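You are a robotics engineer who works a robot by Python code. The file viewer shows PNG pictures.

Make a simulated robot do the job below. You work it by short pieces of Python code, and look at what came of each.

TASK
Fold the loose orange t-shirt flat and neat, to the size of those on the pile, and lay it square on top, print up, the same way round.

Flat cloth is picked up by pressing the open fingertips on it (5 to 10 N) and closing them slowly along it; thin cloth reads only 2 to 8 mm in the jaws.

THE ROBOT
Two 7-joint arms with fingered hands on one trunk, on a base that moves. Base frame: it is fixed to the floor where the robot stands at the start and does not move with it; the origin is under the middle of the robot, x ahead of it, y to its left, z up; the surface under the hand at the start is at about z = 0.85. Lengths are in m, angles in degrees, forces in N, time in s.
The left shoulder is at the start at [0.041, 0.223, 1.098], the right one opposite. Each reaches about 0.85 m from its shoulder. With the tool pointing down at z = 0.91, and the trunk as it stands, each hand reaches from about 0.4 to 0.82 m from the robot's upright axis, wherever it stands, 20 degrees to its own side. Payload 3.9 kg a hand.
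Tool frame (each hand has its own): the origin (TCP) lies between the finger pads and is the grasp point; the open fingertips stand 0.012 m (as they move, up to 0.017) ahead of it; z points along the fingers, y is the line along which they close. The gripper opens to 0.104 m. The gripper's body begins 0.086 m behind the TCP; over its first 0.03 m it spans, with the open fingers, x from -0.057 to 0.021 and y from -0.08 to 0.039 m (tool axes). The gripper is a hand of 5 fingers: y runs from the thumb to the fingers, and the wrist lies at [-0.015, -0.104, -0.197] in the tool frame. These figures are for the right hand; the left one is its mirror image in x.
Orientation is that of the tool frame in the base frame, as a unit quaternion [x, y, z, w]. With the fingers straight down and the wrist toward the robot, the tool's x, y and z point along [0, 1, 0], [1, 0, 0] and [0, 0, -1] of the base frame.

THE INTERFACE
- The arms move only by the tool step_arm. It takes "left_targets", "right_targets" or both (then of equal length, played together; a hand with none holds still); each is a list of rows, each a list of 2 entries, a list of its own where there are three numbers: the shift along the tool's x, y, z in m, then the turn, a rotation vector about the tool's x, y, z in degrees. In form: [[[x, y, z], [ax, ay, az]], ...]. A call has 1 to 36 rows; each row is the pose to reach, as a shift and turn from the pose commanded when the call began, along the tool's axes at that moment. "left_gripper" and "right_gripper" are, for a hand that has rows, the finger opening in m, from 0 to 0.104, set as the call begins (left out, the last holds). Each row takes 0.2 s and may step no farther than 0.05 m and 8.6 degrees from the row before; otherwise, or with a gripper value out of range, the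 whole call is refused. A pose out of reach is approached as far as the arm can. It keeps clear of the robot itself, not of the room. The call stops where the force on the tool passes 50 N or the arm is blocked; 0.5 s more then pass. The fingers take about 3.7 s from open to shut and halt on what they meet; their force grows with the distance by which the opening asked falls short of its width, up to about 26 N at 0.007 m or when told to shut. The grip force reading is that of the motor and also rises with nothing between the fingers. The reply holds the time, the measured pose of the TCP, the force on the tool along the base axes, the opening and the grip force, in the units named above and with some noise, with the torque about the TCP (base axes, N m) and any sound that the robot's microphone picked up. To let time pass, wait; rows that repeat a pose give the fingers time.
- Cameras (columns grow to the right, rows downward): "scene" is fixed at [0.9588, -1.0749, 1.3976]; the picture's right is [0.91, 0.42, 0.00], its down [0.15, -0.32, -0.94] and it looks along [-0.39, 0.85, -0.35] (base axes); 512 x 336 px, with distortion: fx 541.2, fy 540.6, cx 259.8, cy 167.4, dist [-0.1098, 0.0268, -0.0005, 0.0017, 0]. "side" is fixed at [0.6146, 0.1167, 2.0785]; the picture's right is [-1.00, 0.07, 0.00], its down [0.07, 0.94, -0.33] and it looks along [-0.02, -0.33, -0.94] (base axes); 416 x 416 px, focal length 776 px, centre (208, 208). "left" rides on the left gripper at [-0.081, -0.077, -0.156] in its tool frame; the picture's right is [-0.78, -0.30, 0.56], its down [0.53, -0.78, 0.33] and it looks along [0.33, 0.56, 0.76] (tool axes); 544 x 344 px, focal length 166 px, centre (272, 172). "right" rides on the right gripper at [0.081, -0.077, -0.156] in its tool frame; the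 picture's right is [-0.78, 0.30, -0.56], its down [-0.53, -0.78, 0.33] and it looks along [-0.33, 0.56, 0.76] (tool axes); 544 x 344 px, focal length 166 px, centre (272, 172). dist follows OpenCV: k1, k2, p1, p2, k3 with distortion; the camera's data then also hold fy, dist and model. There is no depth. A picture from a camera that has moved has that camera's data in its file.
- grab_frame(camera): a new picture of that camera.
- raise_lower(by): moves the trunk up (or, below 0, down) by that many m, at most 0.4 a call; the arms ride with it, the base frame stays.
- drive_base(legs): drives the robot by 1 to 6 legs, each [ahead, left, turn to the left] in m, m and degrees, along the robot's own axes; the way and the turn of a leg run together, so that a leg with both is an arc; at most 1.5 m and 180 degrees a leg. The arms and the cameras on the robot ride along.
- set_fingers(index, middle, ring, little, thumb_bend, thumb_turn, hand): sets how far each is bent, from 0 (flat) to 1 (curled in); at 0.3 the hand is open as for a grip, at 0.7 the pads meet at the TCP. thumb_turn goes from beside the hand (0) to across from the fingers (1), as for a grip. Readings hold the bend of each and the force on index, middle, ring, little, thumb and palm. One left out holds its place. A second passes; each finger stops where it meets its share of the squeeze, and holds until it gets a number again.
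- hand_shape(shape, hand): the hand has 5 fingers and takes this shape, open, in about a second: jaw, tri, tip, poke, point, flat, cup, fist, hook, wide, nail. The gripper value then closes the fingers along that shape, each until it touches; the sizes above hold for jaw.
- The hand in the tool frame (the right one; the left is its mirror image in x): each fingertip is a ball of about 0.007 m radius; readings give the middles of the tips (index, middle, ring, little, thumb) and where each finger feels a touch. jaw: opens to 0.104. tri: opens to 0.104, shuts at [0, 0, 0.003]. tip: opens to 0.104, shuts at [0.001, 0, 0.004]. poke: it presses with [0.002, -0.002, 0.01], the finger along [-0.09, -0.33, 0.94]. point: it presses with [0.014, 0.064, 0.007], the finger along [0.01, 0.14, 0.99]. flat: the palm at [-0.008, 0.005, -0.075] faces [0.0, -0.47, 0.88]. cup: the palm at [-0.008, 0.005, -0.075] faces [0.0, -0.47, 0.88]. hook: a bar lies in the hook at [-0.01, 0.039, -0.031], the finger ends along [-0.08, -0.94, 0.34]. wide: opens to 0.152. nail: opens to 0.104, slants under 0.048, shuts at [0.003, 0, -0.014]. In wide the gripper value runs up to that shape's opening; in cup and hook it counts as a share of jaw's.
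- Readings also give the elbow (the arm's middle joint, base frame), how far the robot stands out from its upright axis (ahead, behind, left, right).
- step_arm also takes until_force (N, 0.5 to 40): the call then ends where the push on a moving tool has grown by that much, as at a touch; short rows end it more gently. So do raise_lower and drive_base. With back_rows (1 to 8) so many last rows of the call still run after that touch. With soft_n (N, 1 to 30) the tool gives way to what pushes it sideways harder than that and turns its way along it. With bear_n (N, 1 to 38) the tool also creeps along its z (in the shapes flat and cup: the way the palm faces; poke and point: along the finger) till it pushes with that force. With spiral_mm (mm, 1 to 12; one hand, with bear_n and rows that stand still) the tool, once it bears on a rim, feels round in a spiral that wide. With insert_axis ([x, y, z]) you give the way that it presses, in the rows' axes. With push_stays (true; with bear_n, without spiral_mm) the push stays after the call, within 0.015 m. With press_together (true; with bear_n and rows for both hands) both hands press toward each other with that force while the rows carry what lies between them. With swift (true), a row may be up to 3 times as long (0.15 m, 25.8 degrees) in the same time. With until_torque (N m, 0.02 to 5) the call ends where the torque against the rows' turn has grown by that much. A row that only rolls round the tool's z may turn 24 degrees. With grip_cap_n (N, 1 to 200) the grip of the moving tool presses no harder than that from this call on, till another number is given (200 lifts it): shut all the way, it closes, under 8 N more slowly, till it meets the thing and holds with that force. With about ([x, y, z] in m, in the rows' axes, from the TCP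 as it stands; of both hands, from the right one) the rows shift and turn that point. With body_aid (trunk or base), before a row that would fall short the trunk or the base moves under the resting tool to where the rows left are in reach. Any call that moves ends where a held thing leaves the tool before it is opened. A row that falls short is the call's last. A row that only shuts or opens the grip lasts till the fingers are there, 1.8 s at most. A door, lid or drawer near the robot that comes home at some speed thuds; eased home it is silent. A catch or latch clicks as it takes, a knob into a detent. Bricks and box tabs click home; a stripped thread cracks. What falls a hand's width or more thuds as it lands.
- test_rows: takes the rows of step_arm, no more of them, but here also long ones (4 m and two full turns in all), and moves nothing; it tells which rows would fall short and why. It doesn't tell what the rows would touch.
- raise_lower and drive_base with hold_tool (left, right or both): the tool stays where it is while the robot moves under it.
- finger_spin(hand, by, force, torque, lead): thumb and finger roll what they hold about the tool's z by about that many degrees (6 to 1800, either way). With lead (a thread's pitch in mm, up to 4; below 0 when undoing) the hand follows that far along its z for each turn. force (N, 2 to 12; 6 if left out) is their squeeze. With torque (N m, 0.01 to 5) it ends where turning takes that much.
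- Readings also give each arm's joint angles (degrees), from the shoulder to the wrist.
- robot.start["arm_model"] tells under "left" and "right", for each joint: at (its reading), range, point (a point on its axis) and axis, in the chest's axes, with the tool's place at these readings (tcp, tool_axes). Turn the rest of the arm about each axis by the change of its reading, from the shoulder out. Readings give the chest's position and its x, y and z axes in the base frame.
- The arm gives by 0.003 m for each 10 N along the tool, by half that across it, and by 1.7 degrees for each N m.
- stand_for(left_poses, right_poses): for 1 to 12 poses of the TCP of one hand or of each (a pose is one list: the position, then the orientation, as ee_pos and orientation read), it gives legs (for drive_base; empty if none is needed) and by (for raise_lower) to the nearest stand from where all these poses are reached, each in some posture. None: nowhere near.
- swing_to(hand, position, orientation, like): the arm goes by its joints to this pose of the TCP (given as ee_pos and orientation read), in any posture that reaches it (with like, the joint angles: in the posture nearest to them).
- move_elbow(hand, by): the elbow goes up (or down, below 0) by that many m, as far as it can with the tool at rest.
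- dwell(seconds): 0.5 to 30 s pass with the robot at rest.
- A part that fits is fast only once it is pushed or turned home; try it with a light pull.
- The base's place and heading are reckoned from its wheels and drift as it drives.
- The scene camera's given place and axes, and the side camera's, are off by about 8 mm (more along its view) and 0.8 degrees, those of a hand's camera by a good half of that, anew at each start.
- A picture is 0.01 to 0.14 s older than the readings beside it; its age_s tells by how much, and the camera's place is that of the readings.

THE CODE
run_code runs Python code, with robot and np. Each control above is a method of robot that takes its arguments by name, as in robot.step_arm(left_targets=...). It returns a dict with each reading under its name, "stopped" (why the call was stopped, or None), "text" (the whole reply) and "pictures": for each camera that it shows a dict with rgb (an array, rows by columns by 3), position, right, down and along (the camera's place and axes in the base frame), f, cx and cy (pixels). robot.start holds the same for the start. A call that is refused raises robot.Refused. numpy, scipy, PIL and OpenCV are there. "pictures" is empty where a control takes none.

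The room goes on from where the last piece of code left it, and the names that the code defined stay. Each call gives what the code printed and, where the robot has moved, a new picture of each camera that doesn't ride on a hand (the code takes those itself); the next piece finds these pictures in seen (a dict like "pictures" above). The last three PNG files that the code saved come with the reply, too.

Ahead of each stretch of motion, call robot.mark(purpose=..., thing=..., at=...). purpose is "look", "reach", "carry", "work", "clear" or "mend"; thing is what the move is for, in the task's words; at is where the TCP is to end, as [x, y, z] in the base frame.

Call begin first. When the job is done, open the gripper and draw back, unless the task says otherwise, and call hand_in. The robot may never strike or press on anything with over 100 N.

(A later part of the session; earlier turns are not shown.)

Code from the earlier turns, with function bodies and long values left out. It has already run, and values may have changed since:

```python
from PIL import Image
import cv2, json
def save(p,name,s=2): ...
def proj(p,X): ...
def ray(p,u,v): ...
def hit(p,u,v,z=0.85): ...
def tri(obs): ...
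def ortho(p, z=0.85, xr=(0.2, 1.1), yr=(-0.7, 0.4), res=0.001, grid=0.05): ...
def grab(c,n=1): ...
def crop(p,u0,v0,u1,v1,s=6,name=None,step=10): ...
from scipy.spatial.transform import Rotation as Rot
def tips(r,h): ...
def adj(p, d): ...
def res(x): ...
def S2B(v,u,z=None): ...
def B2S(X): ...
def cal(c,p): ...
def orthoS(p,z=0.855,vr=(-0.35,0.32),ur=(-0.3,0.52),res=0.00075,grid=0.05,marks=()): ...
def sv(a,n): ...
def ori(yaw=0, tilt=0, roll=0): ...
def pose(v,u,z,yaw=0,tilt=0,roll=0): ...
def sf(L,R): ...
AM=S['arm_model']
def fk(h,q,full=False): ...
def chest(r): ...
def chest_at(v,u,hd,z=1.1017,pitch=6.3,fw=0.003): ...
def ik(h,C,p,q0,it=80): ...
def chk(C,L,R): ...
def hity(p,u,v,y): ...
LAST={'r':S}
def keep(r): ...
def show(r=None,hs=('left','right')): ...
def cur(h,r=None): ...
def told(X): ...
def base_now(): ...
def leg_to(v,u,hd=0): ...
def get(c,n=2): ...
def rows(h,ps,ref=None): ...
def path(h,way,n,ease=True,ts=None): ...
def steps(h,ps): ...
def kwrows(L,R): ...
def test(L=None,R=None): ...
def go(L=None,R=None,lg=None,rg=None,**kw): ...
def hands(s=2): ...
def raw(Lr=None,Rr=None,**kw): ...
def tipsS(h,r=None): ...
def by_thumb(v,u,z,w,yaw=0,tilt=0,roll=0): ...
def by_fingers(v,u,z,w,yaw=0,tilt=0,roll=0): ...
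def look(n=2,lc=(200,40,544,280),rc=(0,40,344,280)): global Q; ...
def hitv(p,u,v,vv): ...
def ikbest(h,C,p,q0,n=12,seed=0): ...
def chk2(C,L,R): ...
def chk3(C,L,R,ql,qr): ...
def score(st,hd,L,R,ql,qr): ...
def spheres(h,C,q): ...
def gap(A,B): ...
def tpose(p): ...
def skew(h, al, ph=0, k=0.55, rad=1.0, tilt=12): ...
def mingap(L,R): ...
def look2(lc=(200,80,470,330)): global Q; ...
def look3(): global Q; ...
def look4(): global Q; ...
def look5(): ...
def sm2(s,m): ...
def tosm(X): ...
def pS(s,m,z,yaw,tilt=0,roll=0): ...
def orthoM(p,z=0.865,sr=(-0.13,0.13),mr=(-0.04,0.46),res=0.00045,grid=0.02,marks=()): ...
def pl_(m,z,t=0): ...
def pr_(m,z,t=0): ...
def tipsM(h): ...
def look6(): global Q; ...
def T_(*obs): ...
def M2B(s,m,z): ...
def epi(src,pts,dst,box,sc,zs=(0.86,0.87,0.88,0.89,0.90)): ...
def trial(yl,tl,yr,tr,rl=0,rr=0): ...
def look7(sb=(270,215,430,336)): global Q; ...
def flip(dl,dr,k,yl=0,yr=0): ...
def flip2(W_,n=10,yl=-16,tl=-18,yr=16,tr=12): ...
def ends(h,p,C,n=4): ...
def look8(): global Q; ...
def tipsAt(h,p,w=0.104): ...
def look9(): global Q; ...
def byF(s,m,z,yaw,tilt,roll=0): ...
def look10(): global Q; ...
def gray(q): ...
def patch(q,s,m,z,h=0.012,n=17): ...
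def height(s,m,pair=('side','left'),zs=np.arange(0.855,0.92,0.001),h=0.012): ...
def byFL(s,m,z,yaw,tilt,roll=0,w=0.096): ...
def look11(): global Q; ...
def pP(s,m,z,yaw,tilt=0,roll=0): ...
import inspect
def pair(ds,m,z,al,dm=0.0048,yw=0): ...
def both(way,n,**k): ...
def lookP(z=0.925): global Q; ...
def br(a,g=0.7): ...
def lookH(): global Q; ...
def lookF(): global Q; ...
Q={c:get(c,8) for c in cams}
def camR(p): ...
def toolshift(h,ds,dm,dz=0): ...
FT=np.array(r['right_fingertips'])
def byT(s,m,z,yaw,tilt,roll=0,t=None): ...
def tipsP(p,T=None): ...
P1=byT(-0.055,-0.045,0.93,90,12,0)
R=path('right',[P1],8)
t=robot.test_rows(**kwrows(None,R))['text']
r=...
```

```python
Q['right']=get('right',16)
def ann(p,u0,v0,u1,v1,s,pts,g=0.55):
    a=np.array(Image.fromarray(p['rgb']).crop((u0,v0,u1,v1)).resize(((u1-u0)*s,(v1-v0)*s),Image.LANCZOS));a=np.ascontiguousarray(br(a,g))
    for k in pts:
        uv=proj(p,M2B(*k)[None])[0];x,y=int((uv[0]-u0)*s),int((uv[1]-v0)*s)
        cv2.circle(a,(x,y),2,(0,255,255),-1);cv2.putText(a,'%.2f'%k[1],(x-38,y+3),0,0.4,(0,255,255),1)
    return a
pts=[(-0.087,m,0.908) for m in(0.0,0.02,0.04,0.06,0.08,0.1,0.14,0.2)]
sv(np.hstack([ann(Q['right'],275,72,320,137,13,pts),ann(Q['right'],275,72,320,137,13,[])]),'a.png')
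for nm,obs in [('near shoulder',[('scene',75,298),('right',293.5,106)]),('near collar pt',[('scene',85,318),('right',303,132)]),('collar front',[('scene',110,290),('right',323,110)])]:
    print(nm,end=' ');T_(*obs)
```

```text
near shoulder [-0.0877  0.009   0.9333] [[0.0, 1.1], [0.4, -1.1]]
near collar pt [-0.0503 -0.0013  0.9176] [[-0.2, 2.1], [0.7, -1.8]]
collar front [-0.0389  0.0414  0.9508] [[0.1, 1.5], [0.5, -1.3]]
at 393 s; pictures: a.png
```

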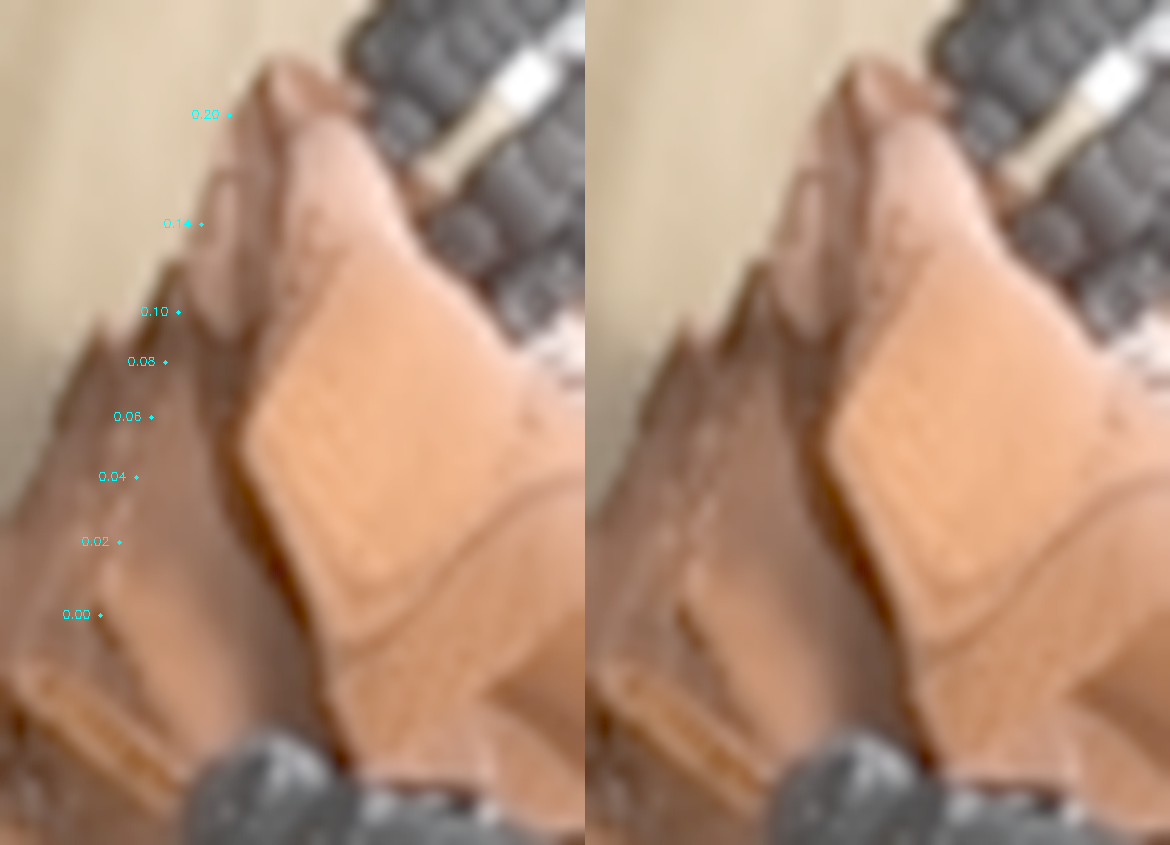

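```python
GL,GR=0.053,-0.057
def pf(m,z,al,alr=None):
    return pS(GL,m,z,-90,al,0),pS(GR,m,z,90,-(al if alr is None else alr),0)
C=chest(LAST['r']);ql=np.array(LAST['r']['left_joint angles'],float);qr=np.array([124,37,-109,112,117,-64,-31.])
for m,z,al,alr in[(0.215,0.922,55,55),(0.215,0.922,50,50),(0.215,1.0,35,35),(0.19,1.1,10,10),(0.1,1.16,0,0),(-0.02,1.14,0,0),(0.08,1.04,20,20),(0.19,0.935,45,45)]:
    l,r_=pf(m,z,al,alr)
    a=ik('left',C,l,ql,60);b=ik('right',C,r_,qr,60);ql,qr=a[0],b[0]
    SLs,SRs=spheres('left',C,ql)[0],spheres('right',C,qr)[0]
    print((m,z,al),np.round(ql),np.round(qr),[np.round(x,3) for x in a[1:]],[np.round(x,3) for x in b[1:]],'gap',round(gap(SLs,SRs),3),'low L',round(min(p[2]-rad for p,rad in SLs),3),'low R',round(min(p[2]-rad for p,rad in SRs),3))
l,r_=pf(0.215,0.922,55)
print(tipsAt('left',l,0.04).round(3).tolist(),tipsAt('right',r_,0.04).round(3).tolist())
print(robot.test_rows(**kwrows([l],None))['text'][:400]);print(robot.test_rows(**kwrows(None,[r_]))['text'][:400])
```

```text
(0.215, 0.922, 55) [ 37.  30. -27.  96. 120. -56. -67.] [ 115.   -6. -106.   88.  108.  -92.   -9.] [np.float64(0.0), np.float64(0.0), np.float64(44.23), array([0.459, 0.026, 0.862])] [np.float64(0.0), np.float64(0.0), np.float64(16.777), array([ 0.386, -0.538,  1.199])] gap 0.022 low L 0.802 low R 0.88
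(0.215, 0.922, 50) [ 37.  28. -23.  97. 110. -61. -59.] [ 114.   -3. -103.   91.  106.  -89.   -8.] [np.float64(0.0), np.float64(0.0), np.float64(46.526), array([0.459, 0.012, 0.857])] [np.float64(0.0), np.float64(0.0), np.float64(20.482), array([ 0.382, -0.558,  1.194])] gap 0.022 low L 0.797 low R 0.882
(0.215, 1.0, 35) [ 57.  32. -31. 102. 100. -67. -35.] [119.   8. -93.  95. 113. -86. -12.] [np.float64(0.0), np.float64(0.0), np.float64(42.075), array([0.523, 0.006, 0.931])] [np.float64(0.0), np.float64(0.0), np.float64(28.559), array([ 0.35 , -0.612,  1.222])] gap 0.022 low L 0.871 low R 0.968
(0.19, 1.1, 10) [ 94.  26. -53.  88. 102. -81. -18.] [115.  25. -74.  98. 120. -84. -18.] [np.float64(0.0), np.float64(0.0), np.float64(33.532), array([ 0.577, -0.053,  1.099])] [np.float64(0.0), np.float64(0.0), np.float64(30.711), array([ 0.301, -0.692,  1.202])] gap 0.022 low L 1.039 low R 1.08
(0.1, 1.16, 0) [113.   7. -66.  62. 107. -86. -19.] [113.  38. -64.  95. 128. -91. -27.] [np.float64(0.0), np.float64(0.0), np.float64(29.477), array([ 0.544, -0.157,  1.203])] [np.float64(0.0), np.float64(0.0), np.float64(23.773), array([ 0.245, -0.743,  1.184])] gap 0.022 low L 1.08 low R 1.073
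(-0.02, 1.14, 0) [117. -16. -71.  32. 109. -81. -28.] [113.  53. -70.  92. 133. -98. -43.] [np.float64(0.0), np.float64(0.0), np.float64(6.948), array([ 0.473, -0.268,  1.216])] [np.float64(0.0), np.float64(0.0), np.float64(16.954), array([ 0.17 , -0.78 ,  1.167])] gap 0.022 low L 1.086 low R 1.066
(0.08, 1.04, 20) [ 91.  19. -66.  87. 100. -57. -19.] [115.  39. -84. 106. 118. -87. -27.] [np.float64(0.0), np.float64(0.0), np.float64(42.43), array([ 0.575, -0.093,  1.079])] [np.float64(0.0), np.float64(0.0), np.float64(27.695), array([ 0.243, -0.742,  1.189])] gap 0.022 low L 1.019 low R 1.016
(0.19, 0.935, 45) [ 49.  34. -39.  99. 113. -50. -54.] [ 115.    5. -101.   97.  106.  -87.  -10.] [np.float64(0.0), np.float64(0.0), np.float64(45.164), array([0.499, 0.027, 0.904])] [np.float64(0.0), np.float64(0.0), np.float64(28.023), array([ 0.365, -0.6  ,  1.2  ])] gap 0.022 low L 0.844 low R 0.898
[[0.047, 0.197, 0.942], [0.064, 0.196, 0.942], [0.081, 0.199, 0.945], [0.096, 0.216, 0.953], [0.053, 0.229, 0.898]] [[-0.063, 0.228, 0.898], [-0.046, 0.227, 0.898], [-0.029, 0.231, 0.899], [-0.014, 0.245, 0.912], [-0.057, 0.197, 0.944]]
every row is in reach
left fingertips at the last pose, as now bent (base frame): [[0.573, -0.429, 0.956], [0.588, -0.437, 0.964], [0.604, -0.439, 0.966], [0.624, -0.426, 0.976], [0.595, -0.366, 0.869]]
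right hand would fall short: row 1 (row 1: the arm would meet the other arm; short by 0.048 m and 9.0 degrees; the last pose is in reach with the trunk moved by -0.15 m; with body_aid the robot looks for a place from which the rows are in reach)
right fingertips at the last pose, as now bent (base frame): [[0.485, -0.3, 0.858], [0.508, -0.3, 0.847], [0.529, -0.307, 0.857], [0.548, -0.315, 0.881],
at 393 s; pictures: scene, side
```

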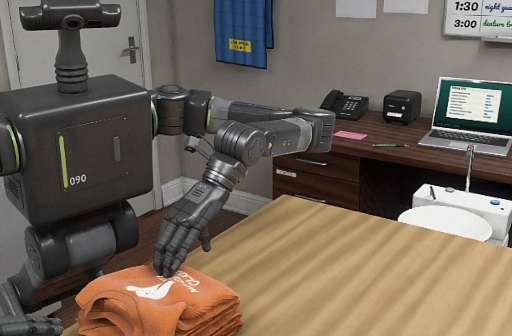

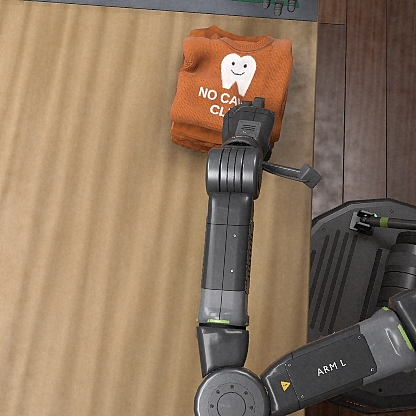

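```python
rng=np.random.default_rng(0)
for al in(45,55,65):
    l,r_=pf(0.215,0.922,al);out=[]
    for q1 in(40,55,70,85,100):
        for q3 in(-40,-70,-95):
            a=ik('left',C,l,np.array([q1,30,q3,96,115,-35,-60.]),80)
            if a[1]<1e-3 and a[2]<0.01:
                S_=spheres('left',C,a[0])[0];out.append((round(a[4][2],3),np.round(a[0]).tolist(),round(a[3]),round(min(p[2]-rad for p,rad in S_),3),np.round(B2S(a[4])[:2],2).tolist()))
    print(al);[print('  ',o) for o in sorted(out)[::3]]
```

```text
45
   (np.float64(0.878), [42.0, 32.0, -29.0, 99.0, 109.0, -58.0, -55.0], 45, np.float64(0.818), [-0.28, 0.39])
   (np.float64(0.887), [43.0, 34.0, -32.0, 99.0, 112.0, -56.0, -57.0], 45, np.float64(0.827), [-0.28, 0.4])
   (np.float64(0.893), [44.0, 35.0, -34.0, 99.0, 113.0, -54.0, -57.0], 45, np.float64(0.833), [-0.27, 0.4])
   (np.float64(0.899), [45.0, 36.0, -36.0, 99.0, 115.0, -53.0, -58.0], 45, np.float64(0.839), [-0.27, 0.41])
   (np.float64(0.903), [46.0, 37.0, -37.0, 99.0, 116.0, -52.0, -59.0], 45, np.float64(0.843), [-0.27, 0.41])
55
   (np.float64(0.84), [34.0, 24.0, -19.0, 96.0, 111.0, -63.0, -64.0], 47, np.float64(0.78), [-0.31, 0.35])
   (np.float64(0.845), [35.0, 26.0, -21.0, 96.0, 113.0, -61.0, -64.0], 48, np.float64(0.785), [-0.31, 0.36])
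   (np.float64(0.848), [35.0, 27.0, -22.0, 96.0, 115.0, -60.0, -65.0], 48, np.float64(0.788), [-0.3, 0.37])
   (np.float64(0.852), [36.0, 28.0, -23.0, 96.0, 116.0, -59.0, -66.0], 48, np.float64(0.792), [-0.3, 0.37])
   (np.float64(0.854), [36.0, 28.0, -24.0, 96.0, 117.0, -58.0, -66.0], 47, np.float64(0.794), [-0.3, 0.37])
65
   (np.float64(0.815), [29.0, 16.0, -10.0, 92.0, 114.0, -68.0, -71.0], 39, np.float64(0.755), [-0.33, 0.32])
   (np.float64(0.817), [29.0, 17.0, -12.0, 92.0, 116.0, -67.0, -72.0], 40, np.float64(0.757), [-0.33, 0.32])
   (np.float64(0.818), [29.0, 17.0, -12.0, 92.0, 116.0, -66.0, -72.0], 40, np.float64(0.758), [-0.33, 0.33])
   (np.float64(0.819), [30.0, 18.0, -13.0, 92.0, 117.0, -66.0, -72.0], 41, np.float64(0.759), [-0.33, 0.33])
   (np.float64(0.82), [30.0, 18.0, -13.0, 92.0, 118.0, -65.0, -72.0], 41, np.float64(0.76), [-0.33, 0.33])
at 393 s; pictures: none, as the robot has not moved
```

```python
from scipy.optimize import least_squares
def ik_fix(h,C,p,q0,j=0):
    c,Rc_=C;pt=Rc_.T@(p[0]-c);Rt=Rc_.T@p[1];idx=[i for i in range(7) if i!=j]
    def f(x):
        q=np.array(q0,float);q[idx]=x;P_,R,pts,axs=fk(h,q,True);return np.r_[pt-P_,0.3*Rot.from_matrix(Rt@R.T).as_rotvec()]
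    s=least_squares(f,np.array(q0,float)[idx]);q=np.array(q0,float);q[idx]=s.x
    P_,R,pts,axs=fk(h,q,True);rg=np.array(AM[h]['range'])
    return q,np.linalg.norm(s.fun),np.minimum(q-rg[:,0],rg[:,1]-q).min(),Rc_@pts[3]+c,Rc_@pts[5]+c
for al in(45,55,65):
    l,r_=pf(0.215,0.922,al);q=ik('left',C,l,np.array([60,30,-60,96,115,-35,-60.]),80)[0];print(al)
    for q1 in range(40,121,10):
        q[0]=q1;a=ik_fix('left',C,l,q);q=a[0].copy();print('  ',np.round(q),round(a[1],4),round(a[2]),np.round(B2S(a[3]),3),np.round(B2S(a[4]),3))
```

```text
45
   [ 40.  29. -25.  99. 105. -62. -54.] 0.0 45 [-0.285  0.373  0.867] [-0.07   0.197  0.988]
   [ 50.  41. -44.  99. 122. -47. -62.] 0.0 42 [-0.262  0.422  0.923] [-0.07   0.197  0.988]
   [ 60.  46. -60.  99. 137. -40. -71.] 0.0 27 [-0.248  0.441  0.966] [-0.07   0.197  0.988]
   [ 70.  49. -74.  99. 151. -35. -82.] 0.0 13 [-0.237  0.449  1.003] [-0.07   0.197  0.988]
   [ 80.  50. -88.  99. 167. -33. -93.] 0.0 -3 [-0.228  0.451  1.037] [-0.07   0.197  0.988]
   [  90.   50. -102.   99.  183.  -32. -106.] 0.0 -19 [-0.219  0.447  1.07 ] [-0.07   0.197  0.987]
   [ 100.   47. -116.   99.  201.  -34. -120.] 0.0 -37 [-0.212  0.437  1.106] [-0.07   0.197  0.987]
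   [ 110.   43. -131.   99.  219.  -38. -134.] 0.0 -55 [-0.204  0.417  1.146] [-0.07   0.197  0.987]
   [ 120.   34. -148.   99.  238.  -48. -146.] 0.0 -74 [-0.198  0.376  1.196] [-0.07   0.197  0.987]
55
   [ 40.  35. -33.  96. 126. -51. -71.] 0.0 38 [-0.289  0.402  0.879] [-0.07   0.205  0.949]
   [ 50.  43. -51.  96. 145. -43. -83.] 0.0 19 [-0.267  0.434  0.928] [-0.07   0.205  0.949]
   [ 60.  48. -66.  96. 162. -39. -95.] 0.0 2 [-0.251  0.447  0.967] [-0.07   0.205  0.949]
   [  70.   50.  -80.   96.  177.  -37. -107.] 0.0 -13 [-0.239  0.451  1.001] [-0.07   0.205  0.949]
   [  80.   50.  -94.   96.  192.  -38. -119.] 0.0 -28 [-0.227  0.449  1.034] [-0.07   0.205  0.949]
   [  90.   49. -109.   96.  206.  -40. -129.] 0.0 -42 [-0.216  0.442  1.068] [-0.07   0.205  0.949]
   [ 100.   45. -123.   96.  221.  -45. -140.] 0.0 -57 [-0.206  0.427  1.104] [-0.07   0.205  0.949]
   [ 110.   39. -140.   96.  236.  -53. -149.] 0.0 -72 [-0.195  0.397  1.147] [-0.07   0.205  0.949]
   [ 120.   23. -163.   96.  256.  -70. -158.] 0.0 -92 [-0.186  0.321  1.204] [-0.07   0.205  0.949]
65
   [ 40.  37. -40.  92. 147. -49. -90.] 0.0 17 [-0.291  0.411  0.883] [-0.069  0.206  0.911]
   [  50.   44.  -57.   92.  167.  -45. -104.] 0.0 -3 [-0.268  0.434  0.927] [-0.069  0.206  0.911]
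   [  60.   47.  -72.   92.  183.  -44. -116.] 0.0 -19 [-0.251  0.443  0.963] [-0.069  0.206  0.911]
   [  70.   48.  -87.   92.  197.  -45. -127.] 0.0 -33 [-0.236  0.444  0.997] [-0.069  0.206  0.911]
   [  80.   48. -101.   92.  210.  -48. -136.] 0.0 -46 [-0.222  0.44   1.03 ] [-0.069  0.206  0.911]
   [  90.   45. -116.   92.  222.  -53. -144.] 0.0 -58 [-0.208  0.428  1.064] [-0.069  0.206  0.911]
   [ 100.   40. -132.   92.  235.  -60. -152.] 0.0 -71 [-0.194  0.405  1.103] [-0.069  0.206  0.911]
   [ 110.   30. -152.   92.  250.  -72. -159.] 0.0 -86 [-0.18   0.355  1.151] [-0.069  0.206  0.911]
   [ 120.    6. -180.   96.  275.  -96. -163.] 0.0168 -111 [-0.185  0.234  1.212] [-0.077  0.208  0.93 ]
at 393 s; pictures: none, as the robot has not moved
```

```python
print(LAST['r']['chest position'],LAST['r']['trunk travel left (down, up)'],LAST['r']['chest axes'])
for dz in(0.0,0.1):
    C2=(C[0]+np.array([0,0,dz]),C[1]);print('dz',dz)
    for al in(48,55):
        l,r_=pf(0.215,0.922,al);q=ik('left',C2,l,np.array([60,30,-60,96,115,-35,-60.]),80)[0]
        for q1 in range(30,71,10):
            q[0]=q1;a=ik_fix('left',C2,l,q);q=a[0].copy();print('  L',al,np.round(q),round(a[1],4),round(a[2]),np.round(B2S(a[3]),3))
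        b=ik('right',C2,r_,np.array([115,0,-105,90,108,-90,-10.]),80);print('  R',np.round(b[0]),round(b[1],4),round(b[3]),np.round(B2S(b[4]),3))
    for m,z,al in[(0.1,1.15,0),(-0.02,1.13,0),(-0.02,1.13,15)]:
        l,r_=pf(m,z,al);a=ik('left',C2,l,np.array([110,7,-66,62,107,-86,-19.]),80);b=ik('right',C2,r_,np.array([113,38,-64,95,128,-91,-27.]),80)
        print('  hang',(m,z,al),np.round(a[0]),round(a[3]),np.round(b[0]),round(b[3]))
```

```text
[0.1286, -0.252, 1.1024] [-0.218, 0.174] [[0.9205, -0.3753, -0.1087], [0.3777, 0.9259, 0.0011], [0.1002, -0.0421, 0.9941]]
dz 0.0
  L 48 [ 30.   6.  -0. 101.  87. -84. -54.] 0.0158 29 [-0.338  0.266  0.809]
  L 48 [ 40.  31. -28.  98. 111. -58. -59.] 0.0 46 [-0.286  0.384  0.871]
  L 48 [ 50.  42. -46.  98. 129. -45. -68.] 0.0 35 [-0.264  0.427  0.925]
  L 48 [ 60.  47. -62.  98. 144. -39. -78.] 0.0 20 [-0.249  0.444  0.967]
  L 48 [ 70.  49. -76.  98. 159. -35. -90.] 0.0 5 [-0.238  0.451  1.003]
  R [ 114.   -1. -102.   92.  106.  -88.   -8.] 0.0 22 [-0.279 -0.214  1.192]
  L 55 [ 30.   6.  -0.  97.  94. -81. -59.] 0.0048 29 [-0.337  0.268  0.809]
  L 55 [ 40.  35. -33.  96. 126. -51. -71.] 0.0 38 [-0.289  0.402  0.879]
  L 55 [ 50.  43. -51.  96. 145. -43. -83.] 0.0 19 [-0.267  0.434  0.928]
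  L 55 [ 60.  48. -66.  96. 162. -39. -95.] 0.0 2 [-0.251  0.447  0.967]
  L 55 [  70.   50.  -80.   96.  177.  -37. -107.] 0.0 -13 [-0.239  0.451  1.001]
  R [ 115.   -6. -105.   88.  107.  -92.   -8.] 0.0 17 [-0.278 -0.185  1.197]
  hang (0.1, 1.15, 0) [113.   8. -69.  64. 109. -83. -19.] 31 [111.  39. -64.  96. 127. -91. -27.] 24
  hang (-0.02, 1.13, 0) [116. -15. -72.  35. 108. -80. -27.] 8 [113.  54. -70.  93. 132. -97. -43.] 18
  hang (-0.02, 1.13, 15) [106.  -3. -65.  57. 103. -67. -20.] 20 [126.  49. -86.  94. 129. -99. -43.] 16
dz 0.1
  L 48 [ 30.  22. -21.  88. 107. -65. -73.] 0.0 45 [-0.328  0.35   0.927]
  L 48 [ 40.  36. -44.  88. 129. -50. -83.] 0.0 35 [-0.291  0.407  0.98 ]
  L 48 [ 50.  42. -62.  88. 147. -43. -94.] 0.0 17 [-0.267  0.426  1.021]
  L 48 [  60.   45.  -77.   88.  164.  -39. -106.] 0.0 0 [-0.247  0.432  1.057]
  L 48 [  70.   45.  -92.   88.  181.  -38. -118.] 0.0 -17 [-0.229  0.431  1.09 ]
  R [  99.   -2. -105.   91.   91.  -86.   -6.] 0.0 21 [-0.266 -0.214  1.209]
  L 55 [ 30.  25. -25.  84. 120. -62. -83.] 0.0 44 [-0.328  0.362  0.931]
  L 55 [ 40.  36. -48.  84. 144. -50. -96.] 0.0 20 [-0.292  0.408  0.98 ]
  L 55 [  50.   42.  -65.   84.  162.  -45. -108.] 0.0 2 [-0.267  0.424  1.019]
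  L 55 [  60.   44.  -81.   84.  179.  -44. -120.] 0.0 -15 [-0.246  0.428  1.054]
  L 55 [  70.   44.  -97.   84.  195.  -45. -131.] 0.0 -31 [-0.227  0.424  1.087]
  R [  99.   -7. -107.   87.   93.  -90.   -5.] 0.0 16 [-0.263 -0.185  1.21 ]
  hang (0.1, 1.15, 0) [102.  13. -71.  77. 101. -75. -16.] 36 [ 99.  44. -66. 107. 119. -82. -29.] 33
  hang (-0.02, 1.13, 0) [104.  -8. -75.  53. 101. -71. -21.] 15 [ 97.  60. -67. 103. 125. -88. -47.] 27
  hang (-0.02, 1.13, 15) [ 95.   1. -69.  68.  96. -59. -19.] 24 [112.  55. -83. 105. 120. -90. -42.] 25
at 393 s; pictures: none, as the robot has not moved
```

```python
LH2=byFL(0.0,0.145,0.932,-90,5,-5,w=0.104)
robot.mark(purpose='mend',thing='fold of the orange t-shirt',at=list(map(float,LH2[0])))
r=keep(robot.raise_lower(by=0.1));show(r);print(r['chest position'],r['chest axes'])
for h in('left','right'): print(h,tosm(cur(h)[0]))
L=path('left',[byFL(-0.008,0.146,0.985,-90,5,-5,w=0.104),byFL(0.0,0.145,0.95,-90,5,-5,w=0.104),LH2],12)
R=path('right',[pS(-0.07,-0.07,1.035,90,0,0),pS(-0.07,0.02,1.05,90,-15,0)],12)
print(steps('left',L),steps('right',R),mingap(L,R));t=robot.test_rows(**kwrows(L,R))['text'];print(t[:40])
if t.startswith('every row') and min(mingap(L,R))>0.04:
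    r=go(L,R,rg=0.045)
    lookF()
```

```text
t 395.1 stopped None
left vuz [-0.2193 -0.007   1.0219] y [-0.08 -0.99  0.09] z [-0.09 -0.08 -0.99] F [0.0, -0.1, -0.2] open 0.102 grip 0.0 ff [0.0, 0.1, 0.1, 0.0, 0.0, 0.1] q [65.6, 35.9, -57.9, 115.1, 89.1, -72.1, -9.4]
right vuz [-0.2522 -0.3626  0.9889] y [0.09 0.97 0.21] z [ 0.02  0.21 -0.98] F [0.1, -0.8, -0.5] open 0.1404 grip 0.1 ff [0.1, 0.0, 0.1, 0.0, 0.1, 0.0] q [53.9, 64.3, -44.4, 82.5, 122.3, -93.2, -81.7]
[0.1055, -0.2429, 1.2045] [[0.9257, -0.3776, -0.0217], [0.3777, 0.9259, 0.0012], [0.0196, -0.0094, 0.9998]]
left [-0.0626  0.2126  1.0219]
right [-0.0644 -0.1445  0.9889]
(np.float64(0.012), np.float64(0.0)) (np.float64(0.018), np.float64(3.0)) [0.23, 0.217, 0.202, 0.187, 0.171, 0.155, 0.14, 0.127, 0.116, 0.107, 0.1, 0.095]
every row is in reach
left fingertips at
t 398.7 stopped None
left vuz [-0.1686 -0.0188  0.9316] y [-0.09 -0.99  0.09] z [-0.1  -0.08 -0.99] F [0.1, 0.0, 0.0] open 0.102 grip 0.1 ff [0.0, 0.1, 0.0, 0.0, 0.1, 0.0] q [58.3, 32.5, -61.3, 100.7, 85.7, -66.6, -24.4]
right vuz [-0.2447 -0.1985  1.0501] y [ 0.08  0.96 -0.25] z [-0.03 -0.25 -0.97] F [-0.4, 0.9, 0.2] open 0.0 grip 0.0 ff [0.0, 0.0, 0.1, 0.0, 0.0, 0.0] q [74.1, 46.5, -55.6, 110.0, 99.8, -96.5, -35.0]
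left joints allow a turn about the tool's z of: [150.0, -170.0]
right joints allow a turn about the tool's z of: [210.0, -150.0]
left [-0.0111  0.2052  0.9316] [[-0.018, 0.147, 0.934], [-0.002, 0.146, 0.932], [0.016, 0.145, 0.933], [0.033, 0.15, 0.953], [-0.012, 0.264, 0.925]] [0.514, 0.007, 1.057]
right [-0.0713  0.0196  1.0501] [[-0.083, 0.114, 1.045], [-0.06, 0.127, 1.042], [-0.038, 0.119, 1.048], [-0.016, 0.101, 1.065], [-0.112, 0.087, 1.082]] [0.185, -0.759, 1.145]
at 399 s; pictures: scene, side, a.png, b.png, c.png
```

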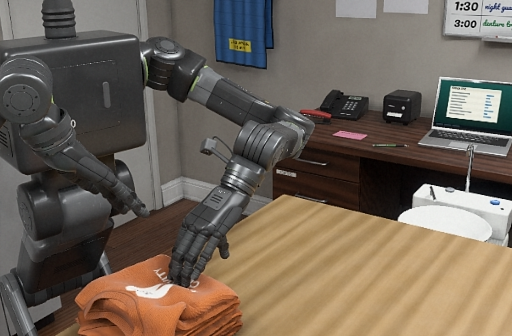

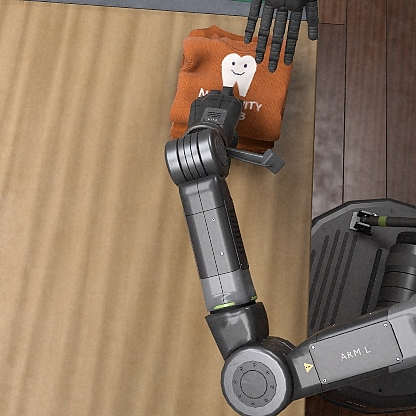

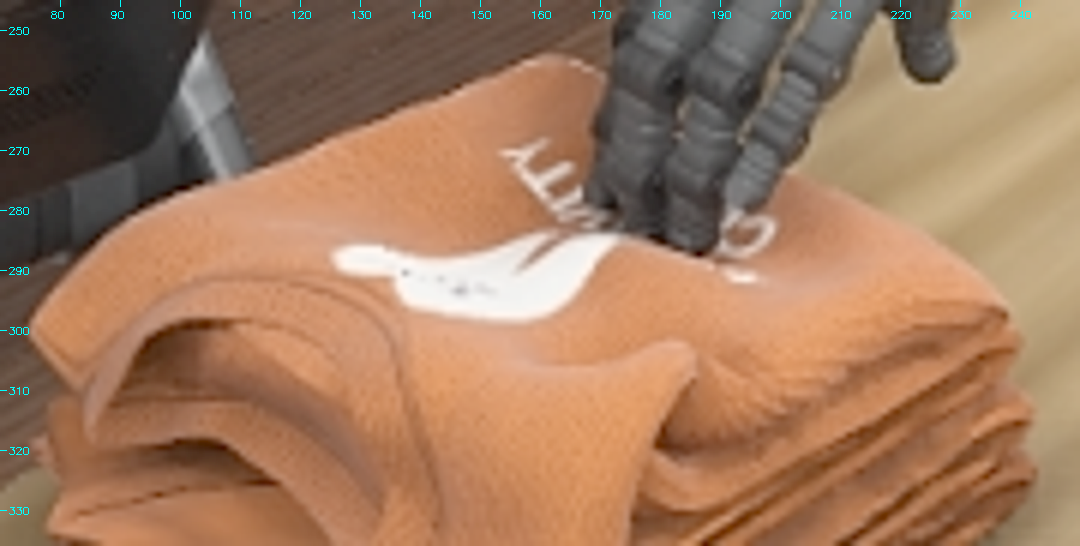

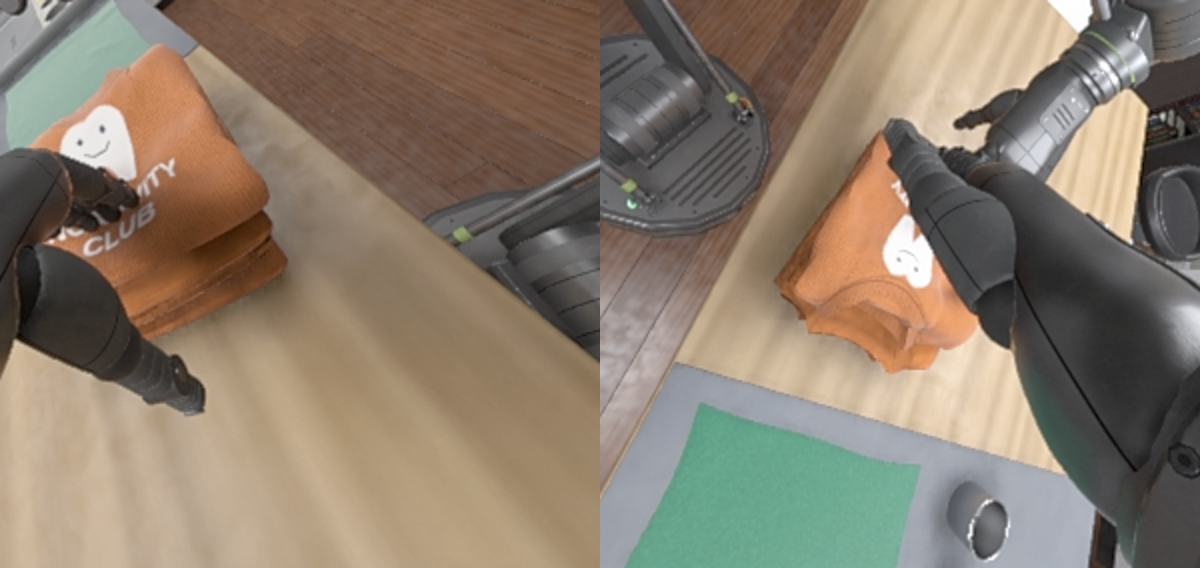

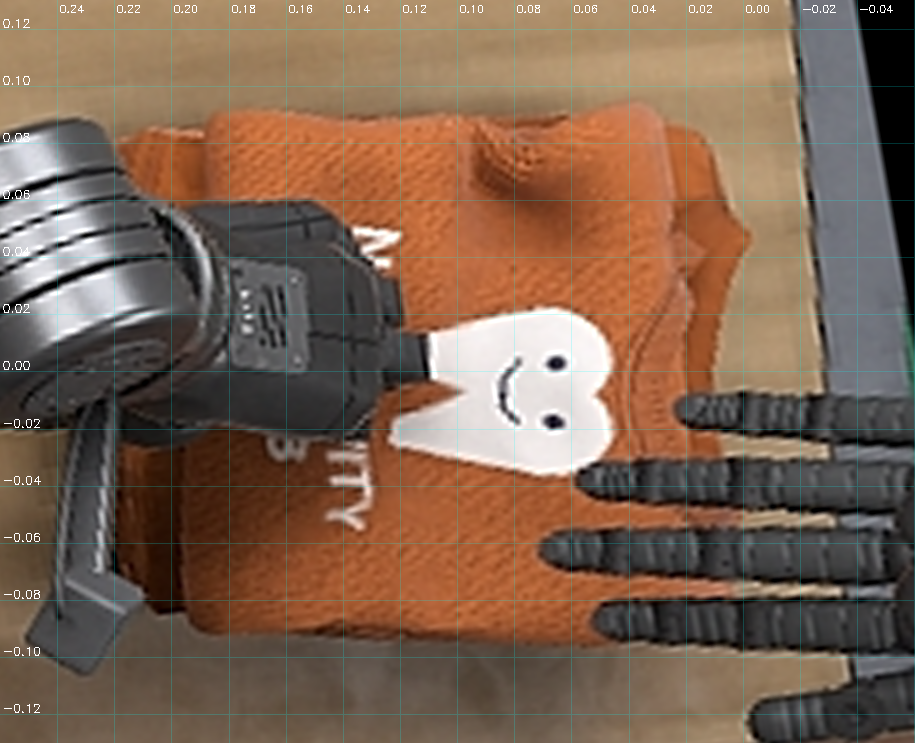

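```python
d=np.array(toolshift('left',0.0,0.042))
Lr=[[list(d*f),[0,0,0]] for f in(0,0,0,0.04,0.14,0.28,0.43,0.58,0.73,0.87,0.97,1)]
r=raw(Lr,None,bear_n=4)
r=keep(robot.hand_shape(shape='jaw',hand='right'));print(r['right_shape'],r['right_opening'])
lookF()
sv(br(crop(Q['scene'],90,245,280,336,6,step=10)),'a.png')
```

```text
t 401.7 stopped None
left vuz [-0.166   0.0196  0.9224] y [-0.09 -0.99  0.1 ] z [-0.09 -0.09 -0.99] F [-0.3, -2.7, 4.9] open 0.1012 grip 0.1 ff [0.1, 0.0, 0.0, 0.0, 0.1, 0.0] q [55.0, 38.6, -59.1, 103.1, 88.6, -65.8, -29.4]
right vuz [-0.2448 -0.1987  1.05  ] y [ 0.08  0.96 -0.25] z [-0.03 -0.25 -0.97] F [-0.3, 1.0, 0.1] open 0.0 grip 0.1 ff [0.0, 0.0, 0.1, 0.0, 0.0, 0.0] q [74.1, 46.5, -55.6, 109.9, 99.8, -96.5, -35.1]
jaw 0.0976
left [-0.0122  0.2435  0.9228] [[-0.018, 0.188, 0.926], [-0.002, 0.185, 0.924], [0.015, 0.185, 0.925], [0.031, 0.188, 0.945], [-0.013, 0.302, 0.915]] [0.503, 0.044, 1.055]
right [-0.0715  0.0193  1.0501] [[-0.078, 0.078, 1.033], [-0.061, 0.077, 1.032], [-0.044, 0.082, 1.035], [-0.027, 0.082, 1.056], [-0.08, -0.032, 1.059]] [0.186, -0.759, 1.145]
at 408 s; pictures: scene, side, b.png, c.png, a.png
```

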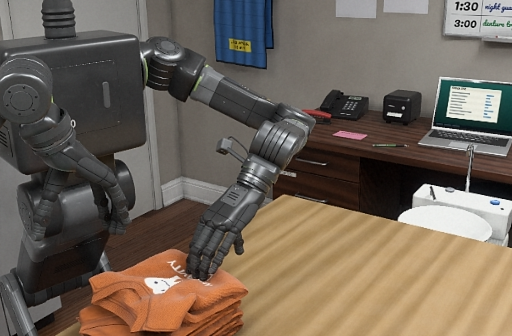

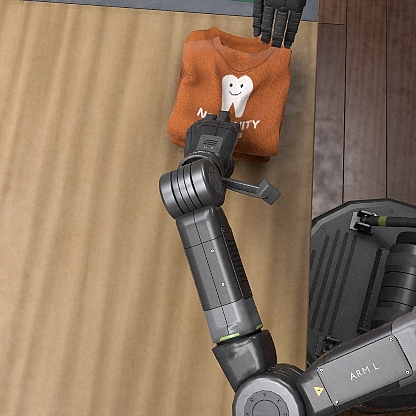

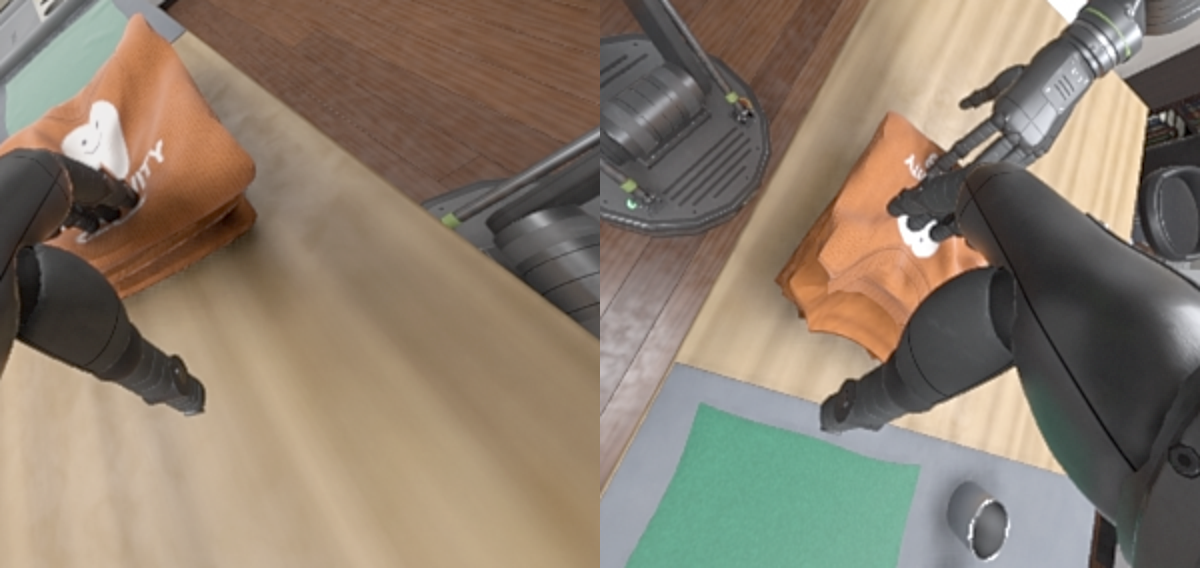

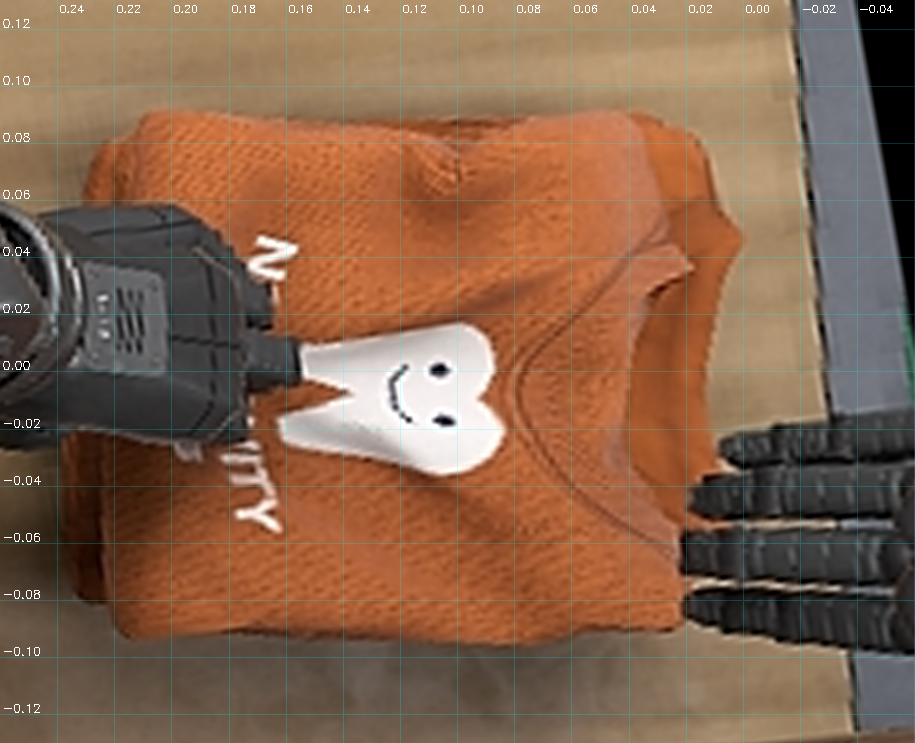

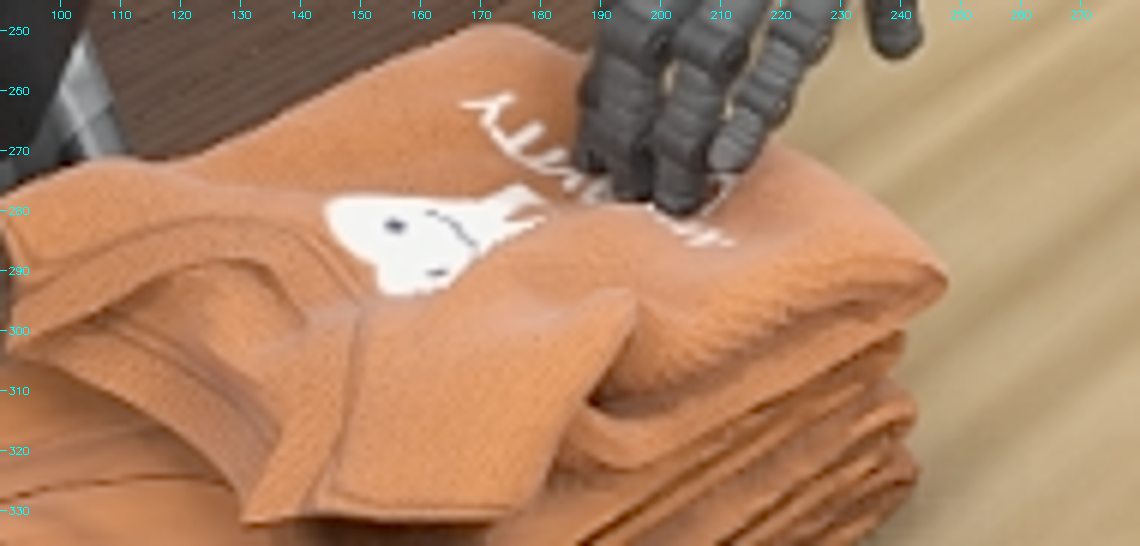

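```python
print([tosm(cur(h)[0]) for h in('left','right')],LAST['r']['right_shape'])
l,r_=pf(0.262,0.955,50)
robot.mark(purpose='reach',thing='fold of the orange t-shirt',at=list(map(float,pS(0,0.21,0.925,0)[0])))
Lw=path('left',[pS(-0.01,0.245,0.955,-90,7,-4),pS(0.035,0.262,0.975,-90,28,-2),l],20,ts=[0,0.17,0.55,1])
Rw=path('right',[pS(-0.068,0.06,1.045,90,-19,0),pS(-0.062,0.18,1.015,90,-34,0),r_],20,ts=[0,0.2,0.6,1])
print(steps('left',Lw),steps('right',Rw),mingap(Lw,Rw));t=robot.test_rows(**kwrows(Lw,Rw))['text'];print(t[:500])
print([round(float(tipsAt('right',p,0.06)[:,2].min()),3) for p in Rw])
```

```text
[array([-0.0122,  0.2435,  0.9228]), array([-0.0715,  0.0193,  1.0501])] jaw
(np.float64(0.011), np.float64(3.5)) (np.float64(0.021), np.float64(2.4)) [0.122, 0.112, 0.1, 0.088, 0.076, 0.065, 0.054, 0.045, 0.038, 0.032, 0.027, 0.024, 0.023, 0.023, 0.025, 0.027, 0.027, 0.025, 0.023, 0.022]
every row is in reach
left fingertips at the last pose, as now bent (base frame): [[0.583, -0.389, 0.994], [0.599, -0.395, 0.994], [0.615, -0.397, 0.996], [0.634, -0.385, 1.008], [0.607, -0.316, 0.906]]
right fingertips at the last pose, as now bent (base frame): [[0.494, -0.29, 0.907], [0.51, -0.295, 0.906], [0.526, -0.296, 0.909], [0.545, -0.287, 0.922], [0.481, -0.363, 0.999]]
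[1.036, 1.035, 1.034, 1.031, 1.029, 1.025, 1.021, 1.015, 1.009, 1.002, 0.995, 0.988, 0.98, 0.971, 0.962, 0.953, 0.945, 0.937, 0.93, 0.924]
at 409 s; pictures: scene, side
```

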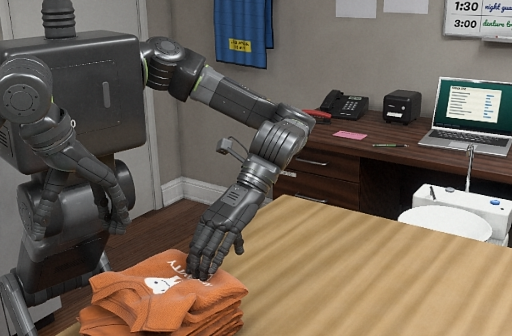

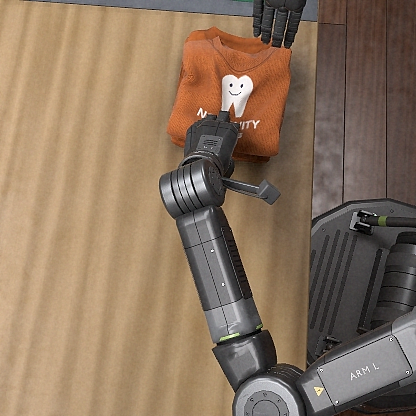

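```python
r=go(Lw[:4],Rw[:4],rg=0.045)
r=go(Lw[4:],Rw[4:],lg=0.045,rg=0.045)
lookF()
sv(br(crop(Q['scene'],110,225,310,336,6,step=10)),'a.png')
```

```text
t 412.9 stopped None
left vuz [-0.164   0.0234  0.9499] y [-0.09 -0.99  0.1 ] z [-0.09 -0.1  -0.99] F [0.0, 0.1, -0.5] open 0.1012 grip 0.1 ff [0.1, 0.1, 0.1, 0.0, 0.0, 0.1] q [57.3, 39.3, -57.5, 104.6, 90.2, -68.0, -27.5]
right vuz [-0.2395 -0.1688  1.0469] y [ 0.08  0.95 -0.31] z [-0.03 -0.31 -0.95] F [-0.3, 1.2, -0.1] open 0.0436 grip 0.1 ff [0.0, 0.1, 0.0, 0.0, 0.1, 0.1] q [76.2, 40.7, -58.6, 110.4, 96.2, -97.8, -29.5]
left joints allow a turn about the tool's z of: [160.0, -170.0]
right joints allow a turn about the tool's z of: [200.0, -150.0]
t 417.5 stopped None
left vuz [-0.0993  0.0308  0.956 ] y [-0.06 -0.64  0.77] z [-0.07 -0.76 -0.64] F [0.1, -0.2, -0.7] open 0.0448 grip 0.1 ff [0.0, 0.0, 0.0, 0.0, 0.0, 0.1] q [33.1, 34.9, -32.0, 85.1, 126.4, -60.2, -79.9]
right vuz [-0.2092  0.0417  0.9552] y [ 0.06  0.64 -0.76] z [-0.07 -0.76 -0.65] F [-0.2, 2.2, 0.5] open 0.0448 grip 0.2 ff [0.0, 0.1, 0.0, 0.0, 0.1, 0.0] q [86.1, -9.1, -91.6, 78.5, 82.7, -100.7, -10.1]
left joints allow a turn about the tool's z of: [120.0, -40.0]
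right joints allow a turn about the tool's z of: [90.0, -50.0]
left [0.0536 0.2607 0.956 ] [[0.048, 0.239, 0.976], [0.066, 0.238, 0.977], [0.08, 0.24, 0.979], [0.096, 0.25, 0.989], [0.054, 0.277, 0.931]] [0.441, 0.056, 0.979]
right [-0.0569  0.2619  0.9552] [[-0.062, 0.277, 0.93], [-0.046, 0.277, 0.93], [-0.03, 0.283, 0.932], [-0.014, 0.292, 0.939], [-0.057, 0.24, 0.976]] [0.38, -0.517, 1.175]
at 418 s; pictures: scene, side, b.png, c.png, a.png
```

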